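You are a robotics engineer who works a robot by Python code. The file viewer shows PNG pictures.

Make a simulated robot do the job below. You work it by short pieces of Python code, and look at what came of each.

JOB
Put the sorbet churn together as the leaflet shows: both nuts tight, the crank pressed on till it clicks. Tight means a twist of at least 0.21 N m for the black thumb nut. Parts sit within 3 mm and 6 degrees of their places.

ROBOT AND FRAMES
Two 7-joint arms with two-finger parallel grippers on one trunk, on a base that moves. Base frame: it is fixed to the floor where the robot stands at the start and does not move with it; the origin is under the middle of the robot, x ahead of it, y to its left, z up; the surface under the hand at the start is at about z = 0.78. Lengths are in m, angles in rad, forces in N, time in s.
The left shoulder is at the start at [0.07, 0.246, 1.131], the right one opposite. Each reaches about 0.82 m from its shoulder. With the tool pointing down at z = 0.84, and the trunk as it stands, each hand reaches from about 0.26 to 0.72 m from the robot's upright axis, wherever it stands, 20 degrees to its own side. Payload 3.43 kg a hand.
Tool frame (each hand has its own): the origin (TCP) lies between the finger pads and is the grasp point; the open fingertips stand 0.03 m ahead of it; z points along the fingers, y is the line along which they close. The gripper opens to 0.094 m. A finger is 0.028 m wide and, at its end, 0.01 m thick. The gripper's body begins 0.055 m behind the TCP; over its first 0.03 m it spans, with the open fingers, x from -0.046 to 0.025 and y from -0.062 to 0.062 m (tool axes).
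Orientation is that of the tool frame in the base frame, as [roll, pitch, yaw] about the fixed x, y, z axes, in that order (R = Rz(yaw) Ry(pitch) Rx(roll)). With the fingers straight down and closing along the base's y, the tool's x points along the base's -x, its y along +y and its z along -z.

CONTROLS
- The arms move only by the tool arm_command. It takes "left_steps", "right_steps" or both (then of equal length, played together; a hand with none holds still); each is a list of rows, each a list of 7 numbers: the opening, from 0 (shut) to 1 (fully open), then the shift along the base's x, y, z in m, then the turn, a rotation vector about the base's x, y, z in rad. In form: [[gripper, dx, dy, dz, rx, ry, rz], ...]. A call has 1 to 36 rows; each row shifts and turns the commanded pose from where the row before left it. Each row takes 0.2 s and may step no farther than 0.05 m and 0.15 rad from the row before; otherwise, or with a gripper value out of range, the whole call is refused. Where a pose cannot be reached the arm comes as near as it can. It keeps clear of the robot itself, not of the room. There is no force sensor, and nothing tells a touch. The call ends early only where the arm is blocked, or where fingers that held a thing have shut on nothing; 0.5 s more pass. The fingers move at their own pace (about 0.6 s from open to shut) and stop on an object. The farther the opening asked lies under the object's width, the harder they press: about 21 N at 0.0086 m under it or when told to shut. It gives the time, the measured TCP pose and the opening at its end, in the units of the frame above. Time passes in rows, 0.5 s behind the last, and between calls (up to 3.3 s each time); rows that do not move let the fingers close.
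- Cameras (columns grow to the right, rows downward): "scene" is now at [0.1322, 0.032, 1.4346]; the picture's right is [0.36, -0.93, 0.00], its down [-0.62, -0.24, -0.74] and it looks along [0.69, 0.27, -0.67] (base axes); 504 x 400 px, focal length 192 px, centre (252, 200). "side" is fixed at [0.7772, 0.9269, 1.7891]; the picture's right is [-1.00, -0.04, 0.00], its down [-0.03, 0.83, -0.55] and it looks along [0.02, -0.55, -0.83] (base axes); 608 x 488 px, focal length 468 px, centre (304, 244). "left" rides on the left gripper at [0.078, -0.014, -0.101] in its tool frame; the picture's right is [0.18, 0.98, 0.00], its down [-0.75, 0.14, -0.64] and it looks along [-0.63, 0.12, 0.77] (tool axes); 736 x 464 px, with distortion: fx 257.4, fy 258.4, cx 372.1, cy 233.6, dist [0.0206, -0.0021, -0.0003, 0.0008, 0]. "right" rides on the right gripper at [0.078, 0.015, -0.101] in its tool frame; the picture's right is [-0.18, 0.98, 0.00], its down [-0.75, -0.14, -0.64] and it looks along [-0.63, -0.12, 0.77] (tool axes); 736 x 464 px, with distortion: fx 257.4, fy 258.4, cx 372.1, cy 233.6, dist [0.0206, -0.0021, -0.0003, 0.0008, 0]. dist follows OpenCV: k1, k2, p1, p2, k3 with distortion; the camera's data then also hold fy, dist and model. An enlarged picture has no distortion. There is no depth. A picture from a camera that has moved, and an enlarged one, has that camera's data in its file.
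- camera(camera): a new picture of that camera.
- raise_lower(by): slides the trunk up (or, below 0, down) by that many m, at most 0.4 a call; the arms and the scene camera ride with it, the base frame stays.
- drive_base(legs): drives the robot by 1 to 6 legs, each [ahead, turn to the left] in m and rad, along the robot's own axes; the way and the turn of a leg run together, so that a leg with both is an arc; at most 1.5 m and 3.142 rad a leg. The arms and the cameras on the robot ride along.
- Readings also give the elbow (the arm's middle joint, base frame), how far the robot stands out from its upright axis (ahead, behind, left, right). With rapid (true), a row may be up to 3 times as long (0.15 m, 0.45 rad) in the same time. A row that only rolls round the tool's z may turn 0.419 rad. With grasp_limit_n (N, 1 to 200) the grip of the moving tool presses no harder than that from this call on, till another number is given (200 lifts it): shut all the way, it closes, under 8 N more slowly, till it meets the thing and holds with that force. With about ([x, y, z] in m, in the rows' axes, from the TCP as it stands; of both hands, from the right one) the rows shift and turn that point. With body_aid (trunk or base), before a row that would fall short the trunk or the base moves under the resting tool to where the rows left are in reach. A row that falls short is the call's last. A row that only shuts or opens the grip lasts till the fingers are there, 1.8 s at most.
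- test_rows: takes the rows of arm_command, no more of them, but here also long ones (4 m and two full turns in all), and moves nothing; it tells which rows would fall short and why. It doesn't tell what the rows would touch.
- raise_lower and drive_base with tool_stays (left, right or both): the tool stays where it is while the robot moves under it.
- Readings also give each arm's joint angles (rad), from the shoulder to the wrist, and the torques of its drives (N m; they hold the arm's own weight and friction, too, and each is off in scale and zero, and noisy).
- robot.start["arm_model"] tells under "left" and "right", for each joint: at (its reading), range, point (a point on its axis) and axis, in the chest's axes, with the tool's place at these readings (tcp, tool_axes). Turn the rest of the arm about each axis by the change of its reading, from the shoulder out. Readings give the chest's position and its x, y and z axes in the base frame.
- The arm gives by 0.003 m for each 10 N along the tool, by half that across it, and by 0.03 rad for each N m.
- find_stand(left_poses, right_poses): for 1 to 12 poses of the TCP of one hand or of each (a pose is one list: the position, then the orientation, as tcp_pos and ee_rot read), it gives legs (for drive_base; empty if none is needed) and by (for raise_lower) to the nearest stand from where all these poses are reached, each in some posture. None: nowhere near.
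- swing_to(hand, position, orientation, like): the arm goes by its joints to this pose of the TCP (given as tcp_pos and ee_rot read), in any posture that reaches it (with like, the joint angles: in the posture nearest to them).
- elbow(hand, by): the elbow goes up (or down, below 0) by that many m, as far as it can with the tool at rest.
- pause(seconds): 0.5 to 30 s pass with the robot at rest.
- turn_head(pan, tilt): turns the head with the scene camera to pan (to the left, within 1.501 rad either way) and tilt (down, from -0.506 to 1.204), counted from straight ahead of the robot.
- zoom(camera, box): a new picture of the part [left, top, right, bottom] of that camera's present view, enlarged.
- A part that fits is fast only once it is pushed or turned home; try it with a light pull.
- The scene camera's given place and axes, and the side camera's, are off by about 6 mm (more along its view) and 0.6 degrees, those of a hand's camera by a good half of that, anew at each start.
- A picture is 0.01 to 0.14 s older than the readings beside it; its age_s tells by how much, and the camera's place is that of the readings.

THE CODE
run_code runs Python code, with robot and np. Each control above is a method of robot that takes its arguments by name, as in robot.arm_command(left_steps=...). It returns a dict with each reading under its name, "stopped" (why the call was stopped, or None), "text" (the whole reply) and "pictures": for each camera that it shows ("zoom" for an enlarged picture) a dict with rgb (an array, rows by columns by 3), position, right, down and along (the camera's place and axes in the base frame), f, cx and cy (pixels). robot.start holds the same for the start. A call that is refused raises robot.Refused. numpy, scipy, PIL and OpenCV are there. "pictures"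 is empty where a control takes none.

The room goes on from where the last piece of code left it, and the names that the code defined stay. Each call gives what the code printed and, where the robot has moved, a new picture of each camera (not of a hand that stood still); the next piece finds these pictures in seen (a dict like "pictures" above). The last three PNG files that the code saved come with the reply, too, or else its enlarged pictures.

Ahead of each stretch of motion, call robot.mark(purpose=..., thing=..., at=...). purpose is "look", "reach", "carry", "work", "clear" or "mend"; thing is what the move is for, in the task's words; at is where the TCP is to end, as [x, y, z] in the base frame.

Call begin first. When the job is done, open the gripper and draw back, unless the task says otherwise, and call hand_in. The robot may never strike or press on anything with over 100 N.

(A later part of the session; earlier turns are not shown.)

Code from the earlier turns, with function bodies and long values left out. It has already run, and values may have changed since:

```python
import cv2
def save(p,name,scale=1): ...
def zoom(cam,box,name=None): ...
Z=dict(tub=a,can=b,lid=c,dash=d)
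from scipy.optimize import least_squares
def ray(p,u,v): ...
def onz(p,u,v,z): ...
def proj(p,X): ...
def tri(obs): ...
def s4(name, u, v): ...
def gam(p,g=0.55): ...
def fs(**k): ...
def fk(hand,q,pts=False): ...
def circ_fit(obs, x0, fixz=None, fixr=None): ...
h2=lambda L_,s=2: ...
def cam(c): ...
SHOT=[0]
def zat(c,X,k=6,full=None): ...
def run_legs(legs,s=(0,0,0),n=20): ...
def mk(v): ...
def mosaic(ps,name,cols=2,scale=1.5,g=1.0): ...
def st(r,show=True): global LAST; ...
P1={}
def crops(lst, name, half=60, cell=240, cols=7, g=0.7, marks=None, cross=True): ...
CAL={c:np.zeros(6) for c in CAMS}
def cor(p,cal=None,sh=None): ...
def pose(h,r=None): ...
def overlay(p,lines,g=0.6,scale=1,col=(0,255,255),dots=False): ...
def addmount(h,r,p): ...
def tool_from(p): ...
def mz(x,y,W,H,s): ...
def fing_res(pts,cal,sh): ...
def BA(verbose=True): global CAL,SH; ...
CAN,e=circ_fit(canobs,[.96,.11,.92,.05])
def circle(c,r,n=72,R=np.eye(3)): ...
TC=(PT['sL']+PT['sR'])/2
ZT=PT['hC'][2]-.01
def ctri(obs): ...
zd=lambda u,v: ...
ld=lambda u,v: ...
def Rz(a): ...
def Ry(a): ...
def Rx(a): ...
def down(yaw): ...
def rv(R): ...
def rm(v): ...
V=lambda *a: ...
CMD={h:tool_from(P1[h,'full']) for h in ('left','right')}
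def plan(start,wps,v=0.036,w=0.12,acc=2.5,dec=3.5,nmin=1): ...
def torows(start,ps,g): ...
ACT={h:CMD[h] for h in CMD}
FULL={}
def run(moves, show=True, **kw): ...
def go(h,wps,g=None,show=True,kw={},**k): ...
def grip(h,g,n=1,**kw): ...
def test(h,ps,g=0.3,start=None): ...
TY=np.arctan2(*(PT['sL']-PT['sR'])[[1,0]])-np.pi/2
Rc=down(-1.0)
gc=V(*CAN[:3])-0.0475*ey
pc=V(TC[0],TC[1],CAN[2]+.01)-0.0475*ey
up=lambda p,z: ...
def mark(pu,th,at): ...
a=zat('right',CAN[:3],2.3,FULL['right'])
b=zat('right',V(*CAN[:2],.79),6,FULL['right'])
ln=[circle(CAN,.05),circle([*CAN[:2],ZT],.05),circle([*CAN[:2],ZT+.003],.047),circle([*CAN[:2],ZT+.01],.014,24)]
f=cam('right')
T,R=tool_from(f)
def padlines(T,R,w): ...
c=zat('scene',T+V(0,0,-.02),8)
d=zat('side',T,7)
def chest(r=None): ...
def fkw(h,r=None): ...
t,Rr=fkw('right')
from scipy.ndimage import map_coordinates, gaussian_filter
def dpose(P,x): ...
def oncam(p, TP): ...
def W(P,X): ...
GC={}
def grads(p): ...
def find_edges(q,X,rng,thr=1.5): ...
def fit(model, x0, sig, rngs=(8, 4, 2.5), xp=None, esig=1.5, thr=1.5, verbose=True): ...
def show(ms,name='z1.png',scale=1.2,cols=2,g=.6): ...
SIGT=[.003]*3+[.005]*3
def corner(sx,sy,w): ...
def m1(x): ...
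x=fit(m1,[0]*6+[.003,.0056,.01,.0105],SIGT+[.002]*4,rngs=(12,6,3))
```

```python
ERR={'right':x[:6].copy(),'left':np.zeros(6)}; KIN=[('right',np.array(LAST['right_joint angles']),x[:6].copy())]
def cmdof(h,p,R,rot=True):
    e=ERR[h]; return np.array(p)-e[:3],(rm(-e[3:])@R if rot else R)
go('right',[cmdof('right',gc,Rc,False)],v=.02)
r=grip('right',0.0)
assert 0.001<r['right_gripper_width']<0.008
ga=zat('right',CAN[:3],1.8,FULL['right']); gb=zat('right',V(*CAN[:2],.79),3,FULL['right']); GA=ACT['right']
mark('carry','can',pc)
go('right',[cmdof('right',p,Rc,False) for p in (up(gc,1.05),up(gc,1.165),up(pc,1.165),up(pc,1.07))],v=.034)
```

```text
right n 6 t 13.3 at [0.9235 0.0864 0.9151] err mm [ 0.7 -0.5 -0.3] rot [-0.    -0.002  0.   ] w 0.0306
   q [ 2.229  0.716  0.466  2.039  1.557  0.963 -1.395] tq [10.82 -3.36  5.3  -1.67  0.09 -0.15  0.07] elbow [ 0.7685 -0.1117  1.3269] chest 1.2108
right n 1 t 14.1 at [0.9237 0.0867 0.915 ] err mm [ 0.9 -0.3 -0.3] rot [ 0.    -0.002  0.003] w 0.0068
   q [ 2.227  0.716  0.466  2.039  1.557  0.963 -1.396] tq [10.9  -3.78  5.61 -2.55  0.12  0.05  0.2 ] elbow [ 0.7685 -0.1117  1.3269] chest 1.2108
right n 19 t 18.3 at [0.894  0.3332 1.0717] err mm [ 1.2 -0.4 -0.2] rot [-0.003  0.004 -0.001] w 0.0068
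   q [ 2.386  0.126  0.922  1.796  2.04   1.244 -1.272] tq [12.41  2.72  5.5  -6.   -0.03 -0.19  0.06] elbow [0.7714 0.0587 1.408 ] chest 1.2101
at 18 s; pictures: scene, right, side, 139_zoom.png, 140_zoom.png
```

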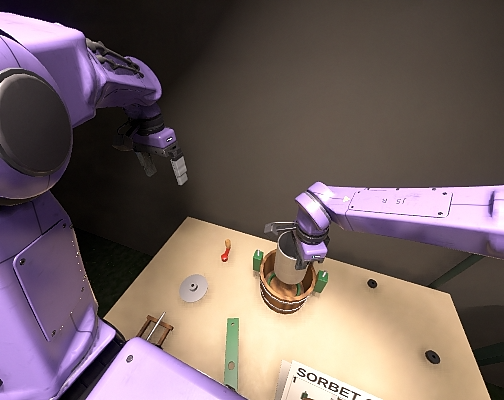

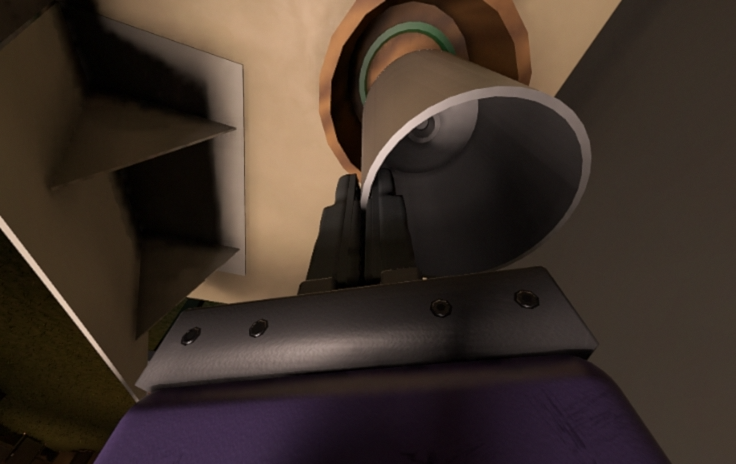

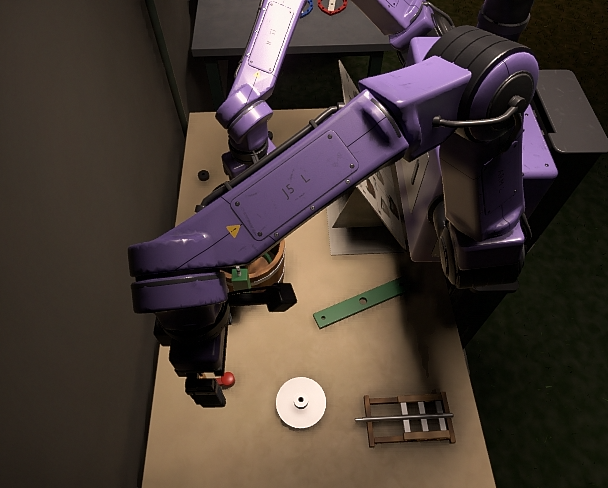

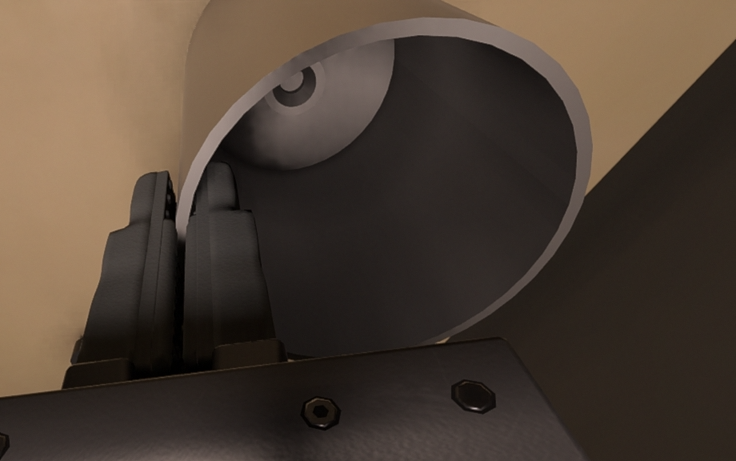

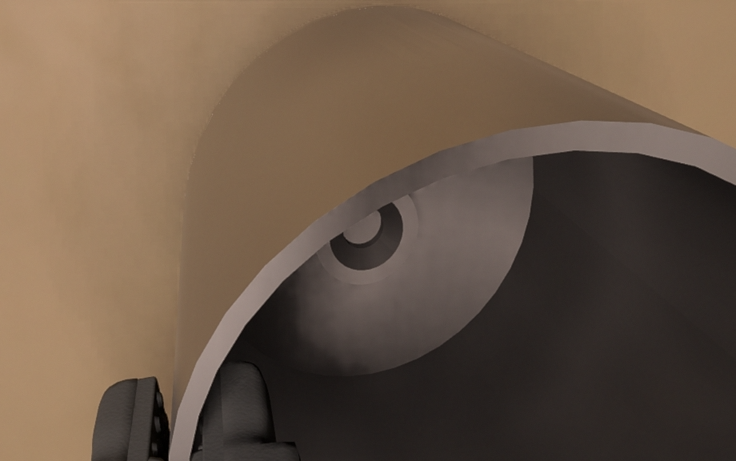

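```python
def poly(c,r,n,ph,k=4):
    t=ph+np.arange(n+1)*2*np.pi/n; v=np.array(c)[:3]+np.stack([r*np.cos(t),r*np.sin(t),0*t],-1)
    return np.concatenate([[v[i]+(v[i+1]-v[i])*(j+.5)/k for j in range(k)] for i in range(n)])
def tubcurves(x):
    c=TC[:2]
    return [poly([*c,x[0]],x[1],20,TY+x[3]),poly([*c,x[0]],x[2],20,TY+x[3]),circle([*c,x[4]],x[5]),circle([*c,x[6]],x[7])]
tp=[cor(P1['right','ring']),cor(P1['scene','tub']),cor(Z['tub']),cor(P1['left','bush'])]
def m2(x): return [(p,c) for p in tp[:3] for c in tubcurves(x)]+[(tp[3],c) for c in tubcurves(x)[:2]]
TUBX=fit(m2,[.918,.092,.082,np.pi/20,.7904,.051,.806,.0595],[.004,.002,.002,.05,.002,.002,.005,.002],rngs=(10,6,3,2)); show(m2(TUBX),'z2.png')
def m3(x):
    P=(V(*CAN[:2],ZT),np.eye(3)); qb=oncam(b,{'right':dpose(tool_from(b),KIN[0][2])})
    return [(qb,W(P,circle([0,0,x[0]],x[1],24)))]
fit(m3,[.006,.0053],[.003,.001])
def sil(q,A,B,r,n=12):
    # the two outline edges of a cylinder from A to B
    A=np.array(A);B=np.array(B); ax=(B-A)/np.linalg.norm(B-A); v=q['position']-A; v=v-ax*(v@ax); D=np.linalg.norm(v); v/=D; w=np.cross(ax,v); c=r/D; s=np.sqrt(1-c*c)
    return [(q,np.linspace(A,B,n)+r*(c*v+sg*s*w)) for sg in (1,-1)]
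def zs(c,X,k): return zat(c,X,k,FULL.get(c) if c in('left','right') else None)
cc=V(TC[0],TC[1],1.07)
a=zs('right',cc,1.8); b2=zs('right',up(cc,.9),2.8); c=zs('scene',up(cc,.99),5)
def m4(x):
    TP={'right':dpose(ACT['right'],x)}; qa=oncam(a,TP); qb=oncam(b2,TP); qc=cor(c); P=dpose((cc,np.eye(3)),np.r_[x[6:11],0])
    rim=[W(P,circle([0,0,0],r)) for r in (.0498,.0468)]; bot=W(P,circle([0,0,-.133],.0498))
    return [(qa,rim[0]),(qa,rim[1]),(qc,rim[0]),(qc,rim[1]),(qc,bot),(qb,bot),(qb,W(P,circle([0,0,-.130],.0468))),(qb,W(P,circle([0,0,-.121],.0099,24)))]+[(qb,t) for t in tubcurves(TUBX)]+sil(qc,*W(P,[[0,0,-.01],[0,0,-.12]]),.0498)
x=fit(m4,np.zeros(11),SIGT+[.005]*3+[.05]*2,rngs=(16,10,6,3,2)); show(m4(x))
```

```text
x(e-3) [918.5  92.3  81.7 149.9 793.9  50.7 810.   59.9] 
  sd [ 0.21  0.1   0.1  15.61  0.44  0.16  0.48  0.18]
   right:19/80~0.6 right:19/80~0.4 right:14/73~0.7 right:18/73~1.2 scene:53/80~0.4 scene:77/80~1.1 scene:55/73~0.4 scene:51/73~0.3 side:73/80~0.8 side:73/80~0.8 side:34/73~0.1 side:37/73~0.1 left:0/80~0.0 left:5/80~0.8
x(e-3) [4.8 5.1] 
  sd [0.3  0.07]
   right:24/25~0.6
x(e-3) [  2.4   1.   -1.1   1.8   7.1   0.1   3.   -1.7  -1.4 -14.5  26.4] 
  sd [0.3  0.32 0.34 1.14 1.2  4.95 0.27 0.16 0.39 1.46 1.38]
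   right:26/73~0.2 right:28/73~0.4 scene:36/73~0.1 scene:37/73~0.1 scene:44/73~0.2 right:22/73~0.2 right:28/73~0.2 right:17/25~0.2 right:15/80~0.6 right:10/80~1.4 right:21/73~0.4 right:26/73~0.1 scene:11/12~0.1 scene:6/12~0.3
at 18 s; pictures: z2.png, z1.png
```

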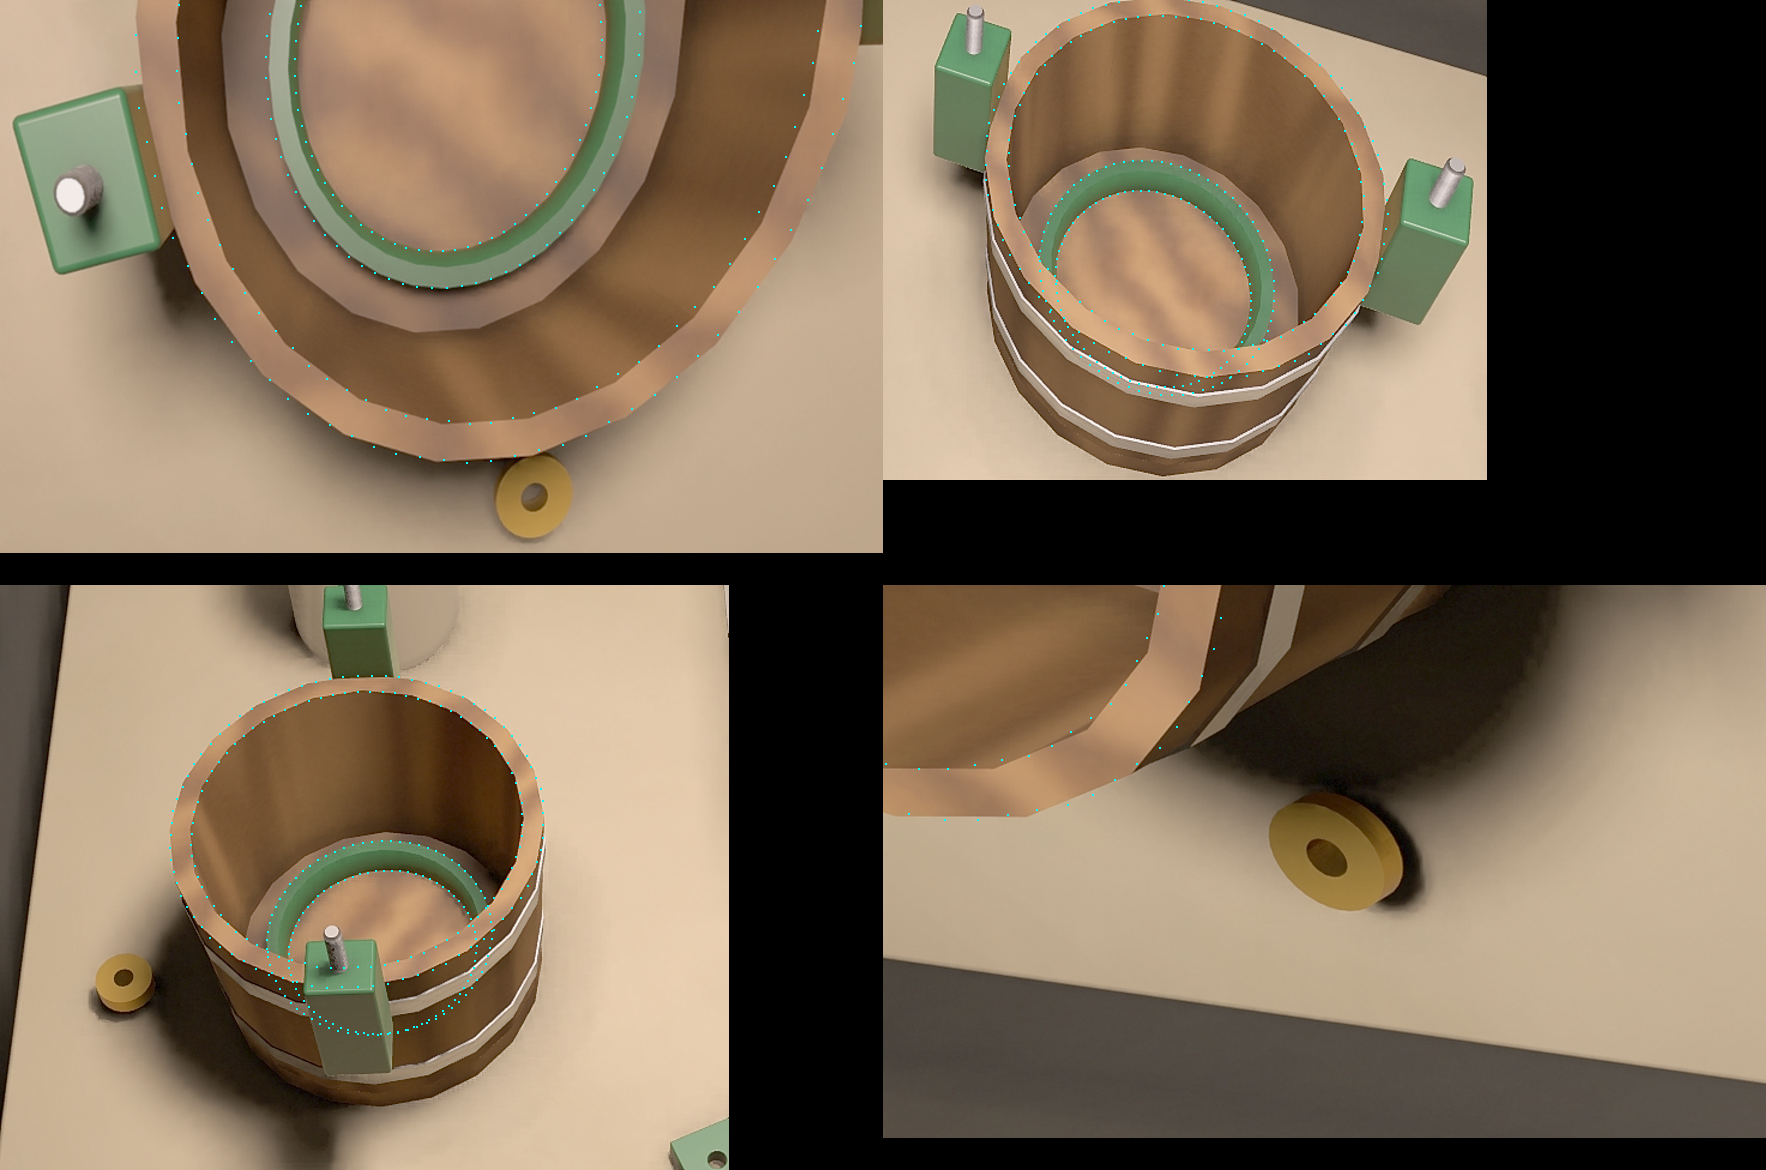

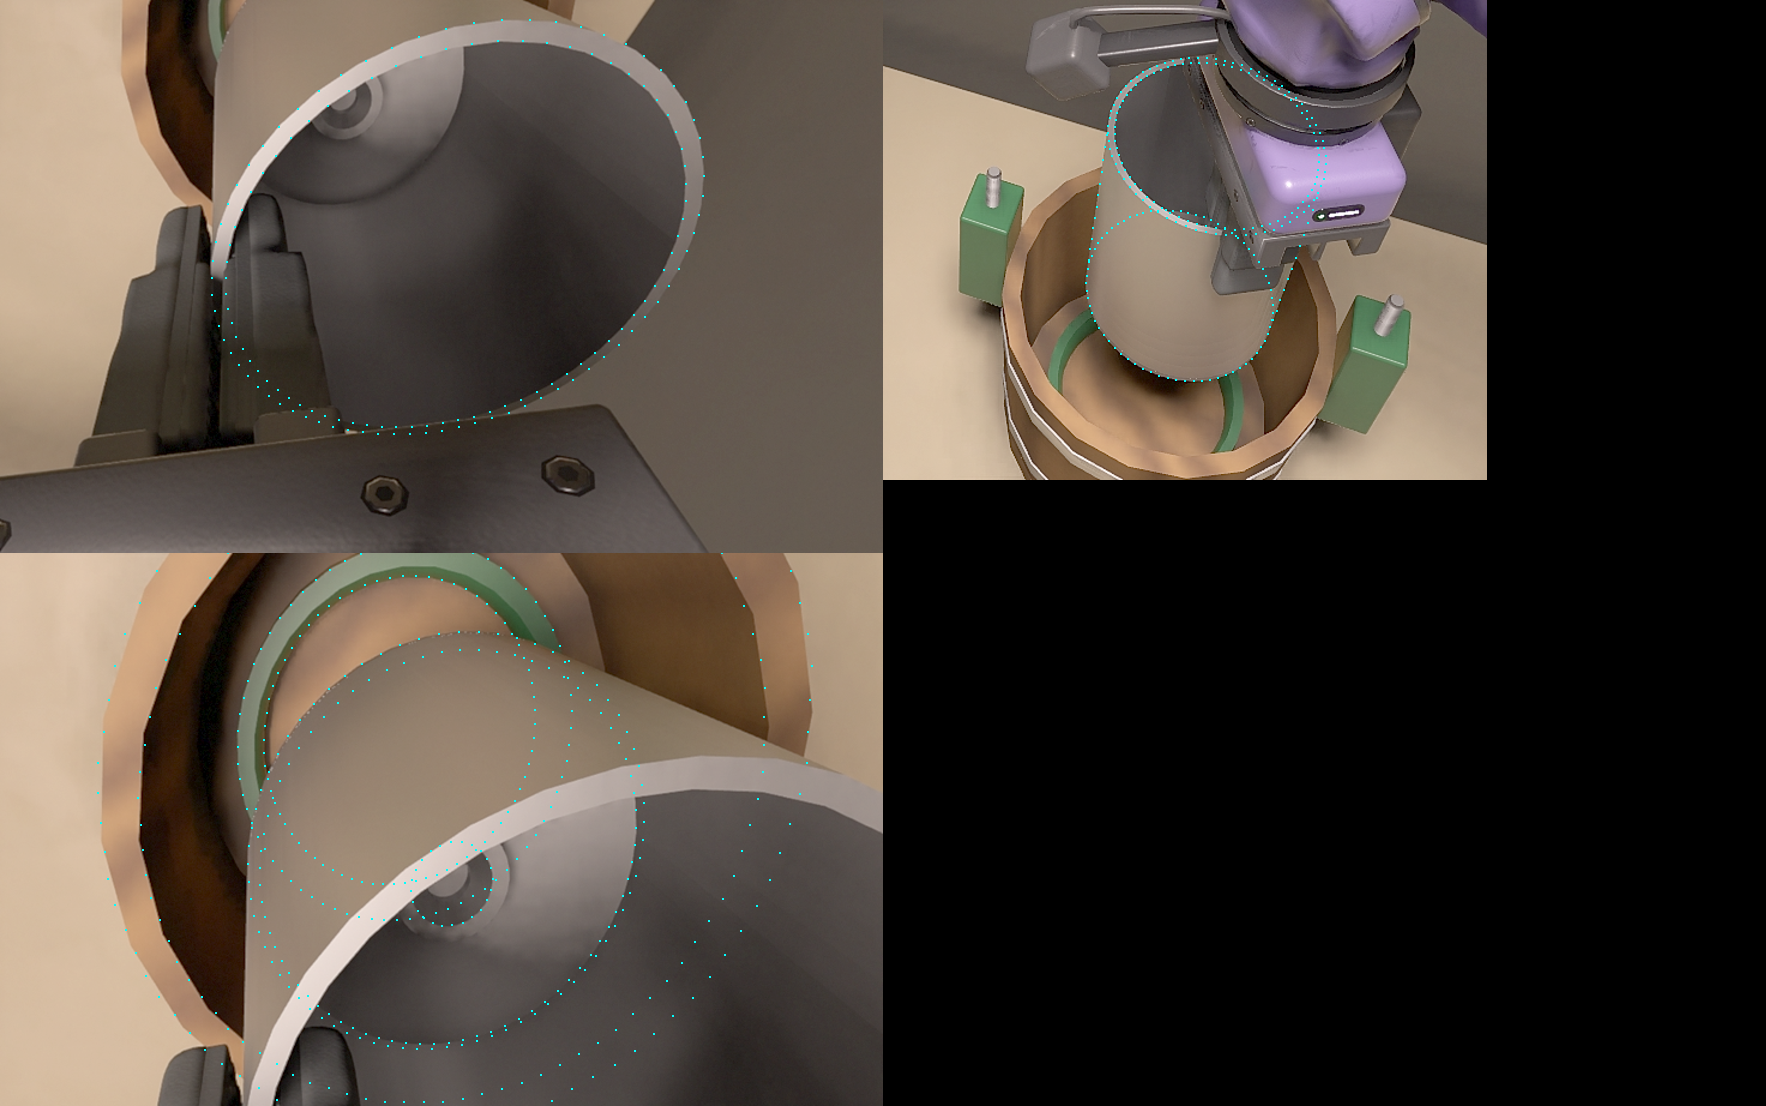

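```python
for NP,ph in ((18,0),(18,np.pi/18)):
    def tubcurves(x):
        c=TC[:2]
        return [poly([*c,x[0]],x[1],NP,TY+x[3]),poly([*c,x[0]],x[2],NP,TY+x[3]),circle([*c,x[4]],x[5]),circle([*c,x[6]],x[7])]
    t_=fit(m2,[.918,.0925,.082,ph,.793,.051,.809,.06],[.004,.002,.002,.05,.004,.002,.005,.002],rngs=(6,3,2))
    if ph==0: TUBX=t_
x=fit(m4,x,SIGT+[.005]*3+[.05]*2,rngs=(6,3,2),xp=np.zeros(11))
```

```text
x(e-3) [918.8  92.2  82.   15.2 795.   50.3 810.3  59.8] 
  sd [ 0.18  0.09  0.09 11.99  0.44  0.16  0.47  0.18]
   right:17/72~0.6 right:18/72~0.3 right:15/73~0.8 right:16/73~0.9 scene:55/72~0.5 scene:66/72~0.5 scene:54/73~0.3 scene:50/73~0.3 side:62/72~0.5 side:64/72~0.5 side:34/73~0.2 side:38/73~0.1 left:7/72~0.7 left:7/72~0.5
x(e-3) [918.5  92.   82.  178.1 795.   50.3 810.3  59.8] 
  sd [ 0.18  0.1   0.09 13.55  0.44  0.16  0.47  0.18]
   right:16/72~0.8 right:15/72~1.1 right:15/73~0.8 right:16/73~0.9 scene:52/72~0.5 scene:66/72~0.5 scene:54/73~0.3 scene:50/73~0.3 side:61/72~0.6 side:63/72~0.5 side:34/73~0.2 side:38/73~0.1 left:5/72~1.0 left:7/72~0.7
x(e-3) [  1.8   1.   -0.3   1.2   4.4  -0.    2.4  -1.9  -0.4 -14.1  23.6] 
  sd [0.25 0.24 0.27 0.81 1.09 4.89 0.22 0.15 0.32 1.11 1.25]
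   right:48/73~0.2 right:58/73~0.3 scene:36/73~0.0 scene:35/73~0.2 scene:45/73~0.2 right:22/73~0.2 right:28/73~0.2 right:17/25~0.3 right:16/72~0.4 right:19/72~0.5 right:24/73~0.7 right:26/73~0.2 scene:11/12~0.0 scene:6/12~0.1
at 18 s; pictures: none, as the robot has not moved
```

```python
for uv in [(195,283),(262,368),(343,433),(438,461),(537,455),(624,416)]:
    v=onz(tp[0],uv[0]/1.2,uv[1]/1.2,.9187)-TC; print(np.round(np.degrees(np.arctan2(v[1],v[0])-TY),1),np.round(np.hypot(*v[:2]),4),end=' | ')
print()
KIN.append(('right',np.array(LAST['right_joint angles']),x[:6].copy())); ERR['right']=x[:6].copy()
Pcan=dpose((cc,np.eye(3)),np.r_[x[6:11],0]); Pb=(W(Pcan,[0,0,-.133])[0],Pcan[1])
def mover(h,Pobj,base=None):
    C=base or CMD[h]
    def f(p,R=np.eye(3)):
        Q=R@Pobj[1].T; return np.array(p)+Q@(C[0]-Pobj[0]),Q@C[1]
    return f
mv=mover('right',Pb)
mark('carry','can',mv(up(TC,.7935))[0])
ps=plan(CMD['right'],[mv(up(TC,.88)),mv(up(TC,.83)),mv(up(TC,.7935))],v=.022,dec=7)
r=run({'right':(ps,0.0)})
cc=up(TC,.9265)
a=zs('right',cc,1.8); b2=zs('right',up(cc,.82),2.2); c=zs('scene',up(cc,.9),6)
x=fit(m4,np.r_[x[:6],np.zeros(5)],SIGT+[.005]*3+[.05]*2,rngs=(10,6,3,2)); show(m4(x))
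```

```text
-71.9 0.0915 | -54.5 0.0903 | -36.0 0.0914 | -17.2 0.0916 | 1.5 0.0923 | 18.1 0.0918 | 
right n 11 t 20.8 at [0.8921 0.334  0.9305] err mm [ 1.7 -1.5  3.1] rot [-0.    -0.     0.001] w 0.0068
   q [ 2.142 -0.012  0.768  1.796  1.908  0.878 -0.997] tq [10.55  1.64  3.47 -2.91 -0.09 -0.41  0.1 ] elbow [0.8132 0.0955 1.348 ] chest 1.2116
x(e-3) [ 0.7  1.3  0.1  1.5  3.7 -0.3 -1.3 -0.6  4.7  4.5  7.5] 
  sd [0.15 0.26 0.25 1.62 1.3  4.86 0.14 0.17 0.29 1.92 1.54]
   right:51/73~0.4 right:53/73~0.3 scene:29/73~0.2 scene:27/73~0.1 scene:29/73~0.8 right:35/73~0.7 right:12/73~0.6 right:4/25~1.4 right:9/72~0.2 right:11/72~0.5 right:20/73~0.8 right:34/73~0.4 scene:10/12~0.7 scene:2/12~0.1
at 21 s; pictures: scene, right, side, z1.png
```

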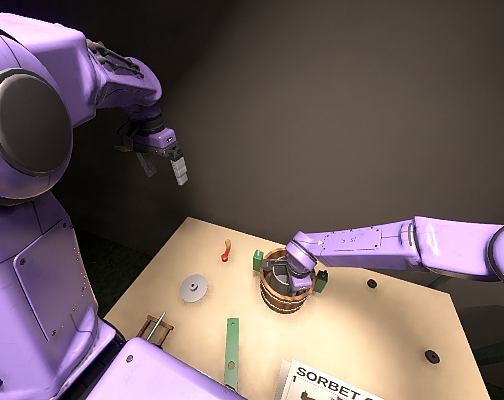

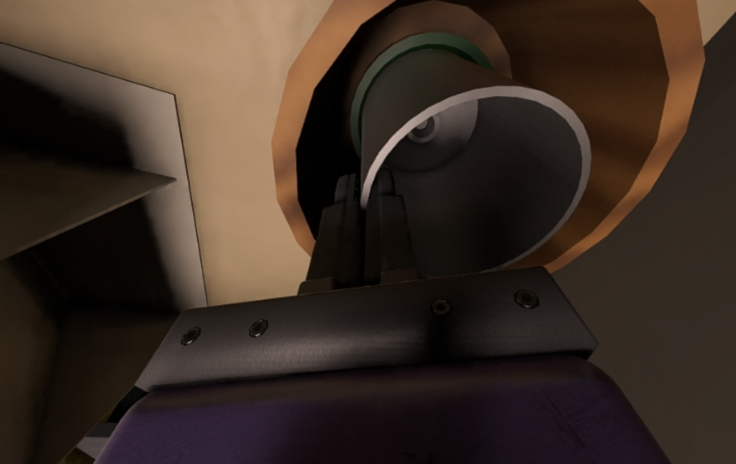

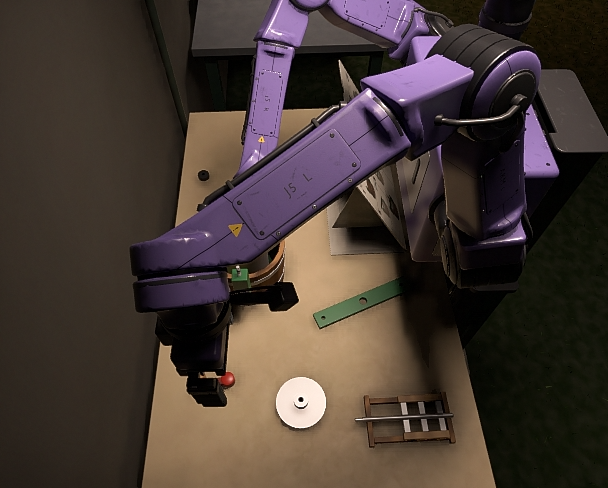

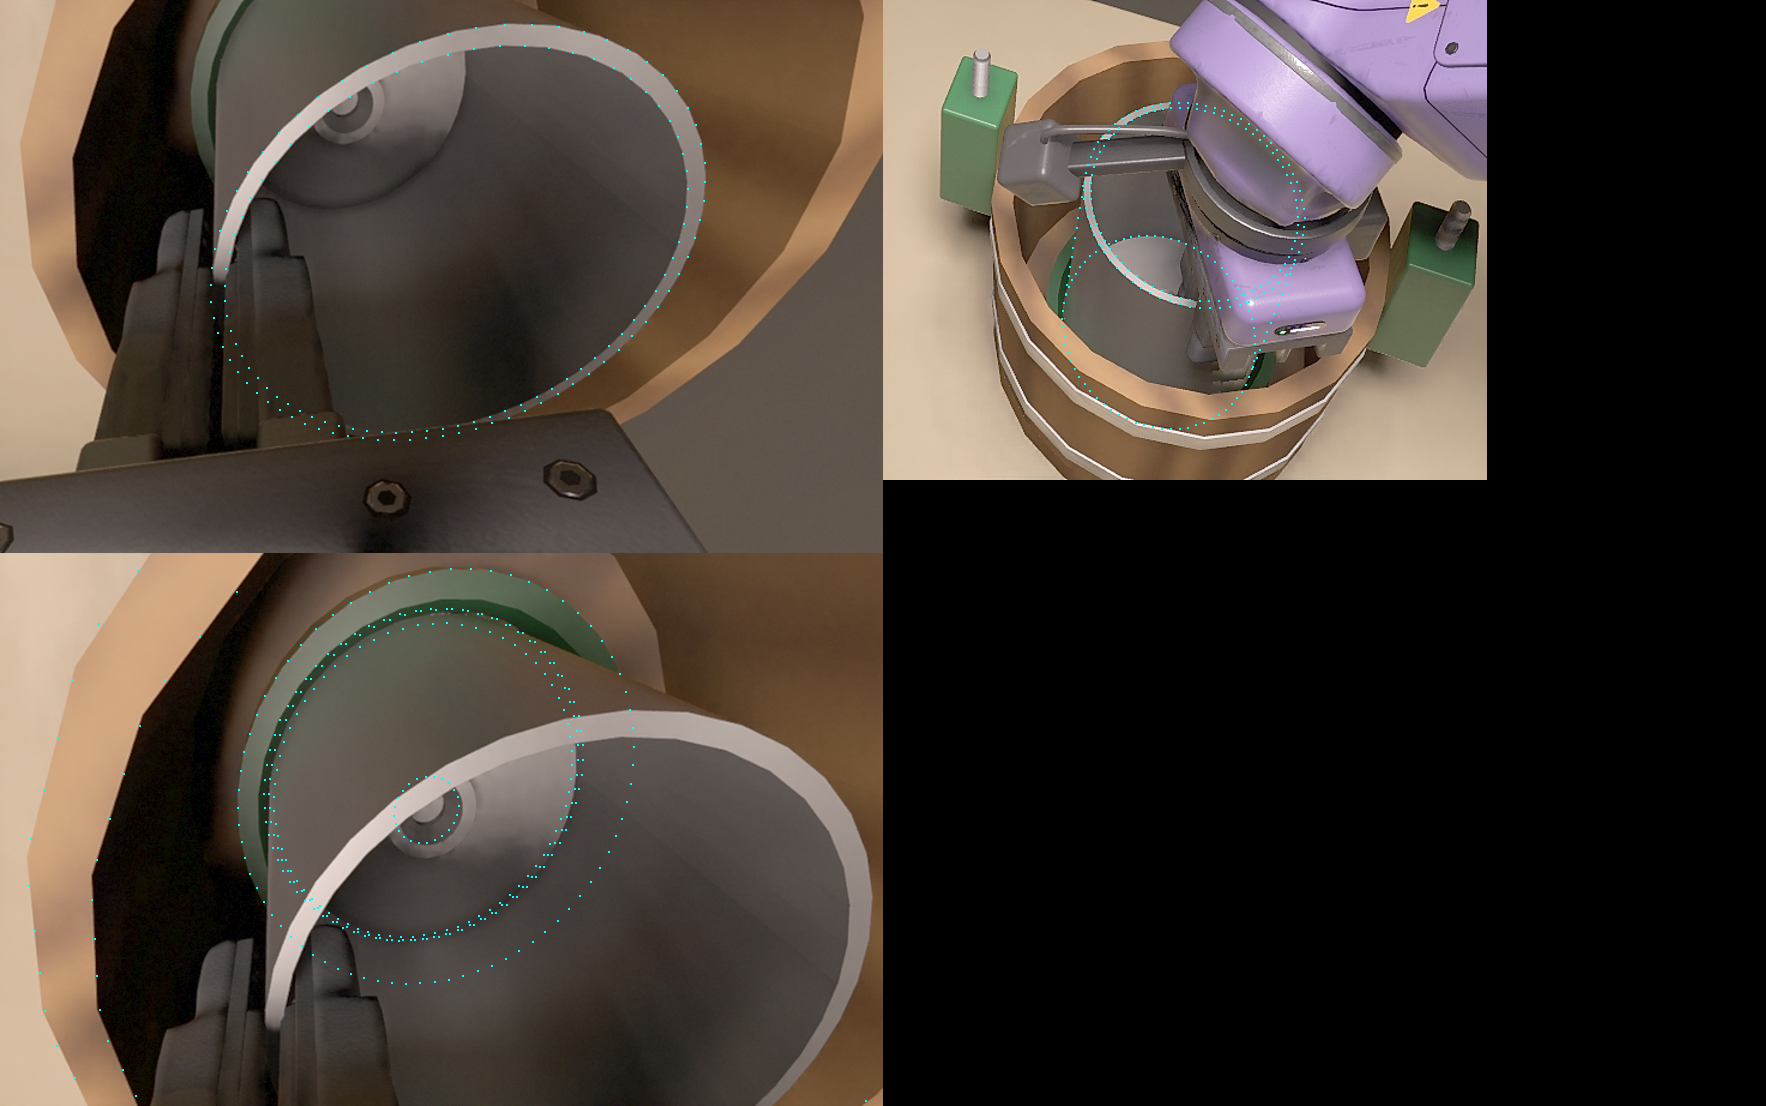

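```python
NP=20
TUBX=fit(m2,[.918,.0925,.082,0,.793,.051,.809,.06],[.004,.002,.002,.05,.004,.002,.005,.002],rngs=(6,3,2))
def now(h,pr=True):
    r=robot.camera(camera=h); p=r['pictures'][h]; p['cam']=h; SHOT[0]+=1; p['shot']=SHOT[0]; FULL[h]=p; ACT[h]=tool_from(p)
    if pr: print(h,'at',ACT[h][0],'err mm',np.round(1e3*(ACT[h][0]-CMD[h][0]),1),'rot',np.round(rv(ACT[h][1]@CMD[h][1].T),3))
    return r
r=now('right'); print(r['text'])
a=zs('right',cc,1.8); b2=zs('right',up(cc,.82),1.8); c=zs('scene',up(cc,.9),6)
x=fit(m4,x,SIGT+[.005]*3+[.05]*2,rngs=(6,3,2),xp=np.zeros(11))
```

```text
x(e-3) [918.7  91.9  81.8   2.3 795.   50.3 810.3  59.8] 
  sd [ 0.12  0.06  0.06 11.3   0.44  0.16  0.47  0.18]
   right:17/80~1.0 right:14/80~1.0 right:15/73~0.8 right:16/73~0.9 scene:69/80~0.2 scene:77/80~0.2 scene:54/73~0.3 scene:50/73~0.3 side:75/80~0.2 side:74/80~0.2 side:34/73~0.2 side:38/73~0.1 left:15/80~0.5 left:14/80~0.7
right at [0.8921 0.334  0.9305] err mm [ 1.7 -1.5  3.1] rot [-0.    -0.     0.001]
taken
x(e-3) [ 0.6  1.4 -0.2  0.9  3.7 -0.1 -1.2 -0.5  4.3  2.7  9. ] 
  sd [0.15 0.25 0.17 1.58 1.3  4.75 0.13 0.16 0.2  1.95 1.51]
   right:51/73~0.5 right:54/73~0.4 scene:29/73~0.3 scene:29/73~0.3 scene:28/73~0.5 right:39/73~0.7 right:17/73~0.7 right:2/25~0.5 right:22/80~0.2 right:27/80~0.1 right:28/73~0.6 right:34/73~0.3 scene:10/12~0.8 scene:2/12~0.0
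at 21 s; pictures: 156_zoom.png, 157_zoom.png, 159_zoom.png
```

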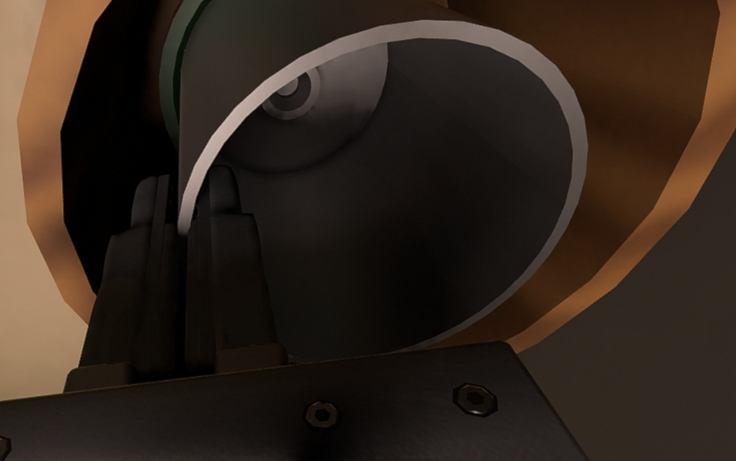

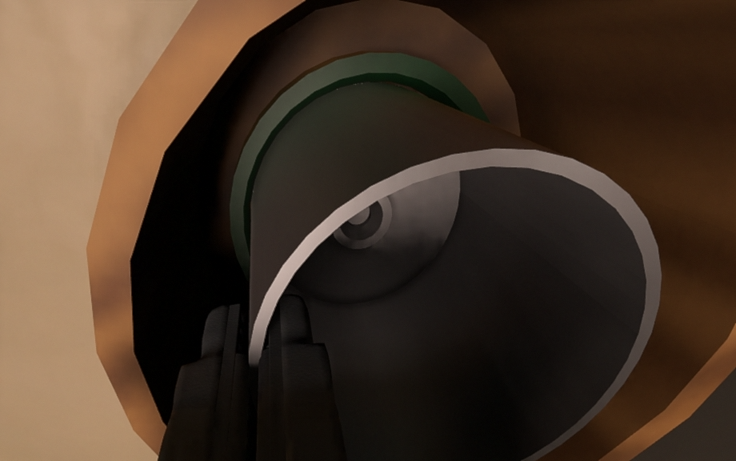

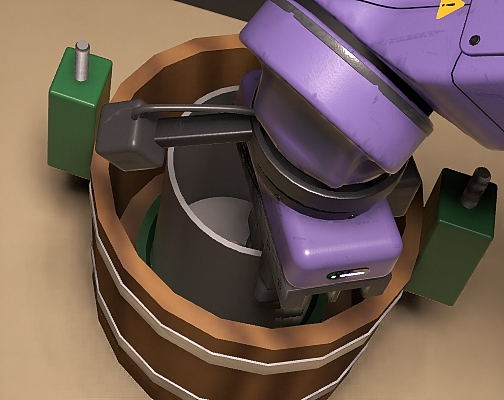

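```python
KIN.append(('right',np.array(LAST['right_joint angles']),x[:6].copy())); ERR['right']=x[:6].copy()
Pcan=dpose((cc,np.eye(3)),np.r_[x[6:9],x[9:11]*.6,0]); Pb=(W(Pcan,[0,0,-.133])[0],Pcan[1])
mv=mover('right',Pb,ACT['right']); t=mv(up(TC,.7935)-V(.0003,0,0)); print(t[0]-CMD['right'][0])
mark('carry','can',t[0])
go('right',[t],nmin=2)
a=zs('right',cc,1.8); b2=zs('right',up(cc,.82),1.8); c=zs('scene',up(cc,.9),6)
x=fit(m4,np.r_[x[:6],np.zeros(5)],SIGT+[.005]*3+[.05]*2,rngs=(10,6,3,2),xp=np.zeros(11)); show(m4(x))
```

```text
[ 0.0026 -0.001  -0.0014]
right n 2 t 21.6 at [0.8928 0.335  0.9304] err mm [-0.2  0.5  4.4] rot [ 0.002  0.008 -0.003] w 0.0068
   q [ 2.14  -0.01   0.768  1.794  1.909  0.881 -1.002] tq [ 9.69  2.27  2.56 -3.72 -0.27 -0.44 -0.04] elbow [0.8137 0.0959 1.3486] chest 1.2115
x(e-3) [ 0.2  0.6 -0.   0.6  2.5  0.2 -0.8 -0.4  4.1  3.7 11.9] 
  sd [0.15 0.25 0.18 1.64 1.34 4.77 0.13 0.17 0.21 2.02 1.58]
   right:52/73~0.5 right:56/73~0.5 scene:29/73~0.2 scene:28/73~0.5 scene:31/73~0.6 right:31/73~0.9 right:16/73~0.9 right:3/25~1.0 right:22/80~0.2 right:26/80~0.2 right:18/73~0.6 right:34/73~0.2 scene:10/12~0.9 scene:2/12~0.2
at 22 s; pictures: scene, side, z1.png
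```

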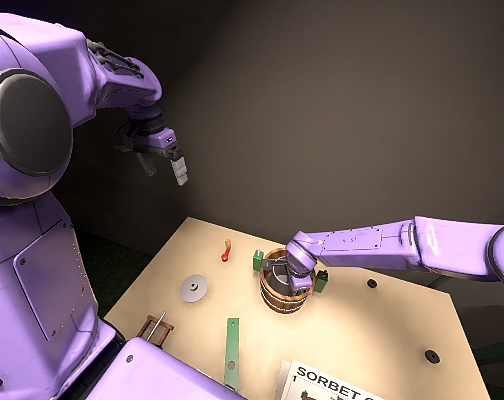

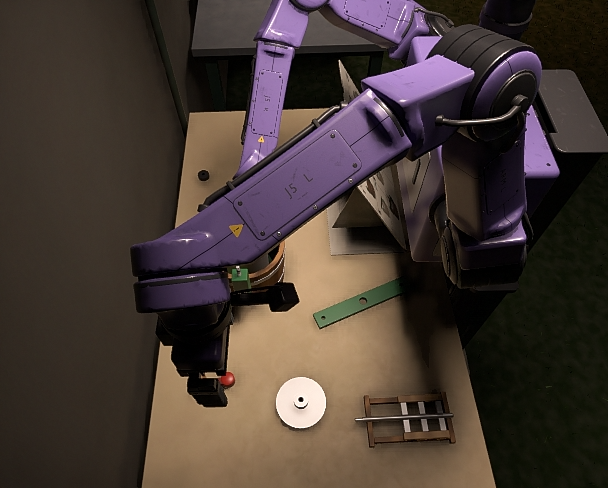

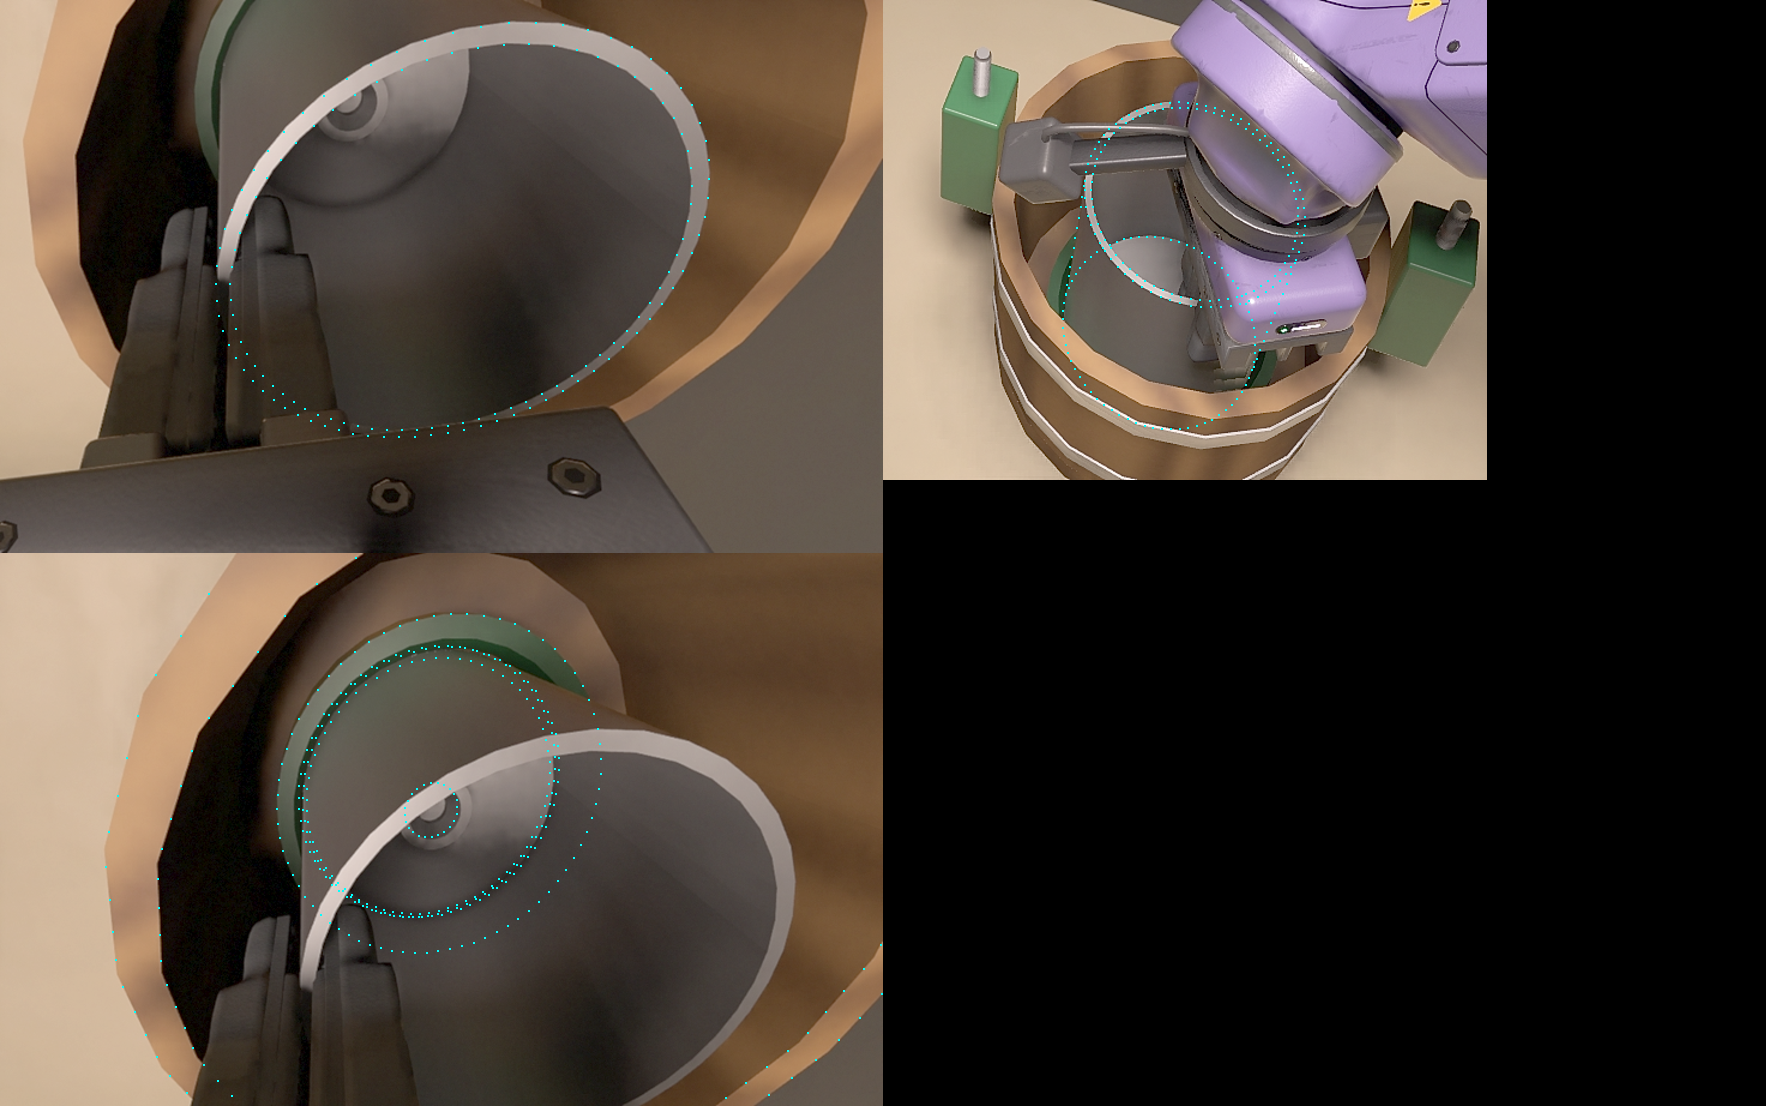

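```python
park=V(.92,.04,1.08)
mark('clear','can',park)
A=ACT['right']
ps=[(A[0]-V(0,0,.001),CMD['right'][1])]*3
ps+=plan(ps[-1],[(up(A[0],1.0),CMD['right'][1]),(up(A[0],1.10),down(-.95)),(park,down(-.4))])
r=run({'right':(ps,0.28)})
c=zs('scene',up(cc,.9),7); now('left'); l=zs('left',up(cc,.92),2.5); d=zs('side',up(cc,.9),6)
def m5(x):
    P=dpose((cc,np.eye(3)),np.r_[x[:5],0]); rim=[W(P,circle([0,0,0],r)) for r in (.0498,.0468)]
    return [(cor(p),t) for p in (c,l) for t in rim+tubcurves(TUBX)[:2]]+sil(cor(c),*W(P,[[0,0,-.01],[0,0,-.11]]),.0498)+sil(cor(l),*W(P,[[0,0,-.01],[0,0,-.11]]),.0498)
x=fit(m5,[0,0,.004,0,0],[.005]*3+[.05]*2,rngs=(6,3,2)); show(m5(x),scale=1.3)
```

```text
right n 18 t 25.7 at [0.9209 0.0394 1.0801] err mm [ 0.9 -0.6  0.1] rot [0.001 0.003 0.002] w 0.026
   q [ 2.758  0.883  0.374  2.082  1.696  1.424 -2.426] tq [ 8.2  -6.47  6.12 -3.81  0.08  0.04  0.12] elbow [ 0.6705 -0.1535  1.3802] chest 1.2117
left at [0.8929 0.7274 1.2407] err mm [ 1.4 -1.2 -0.5] rot [ 0.002  0.001 -0.   ]
x(e-3) [ 0.3 -0.3  2.7  1.2 -0.6] 
  sd [0.09 0.08 0.14 2.01 2.86]
   scene:73/73~0.2 scene:73/73~0.0 scene:77/80~0.5 scene:80/80~0.5 left:62/73~0.2 left:65/73~0.3 left:44/80~0.5 left:43/80~0.5 scene:10/12~0.3 scene:11/12~0.5 left:7/12~0.2 left:0/12~0.0
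at 26 s; pictures: scene, right, side, z1.png
```

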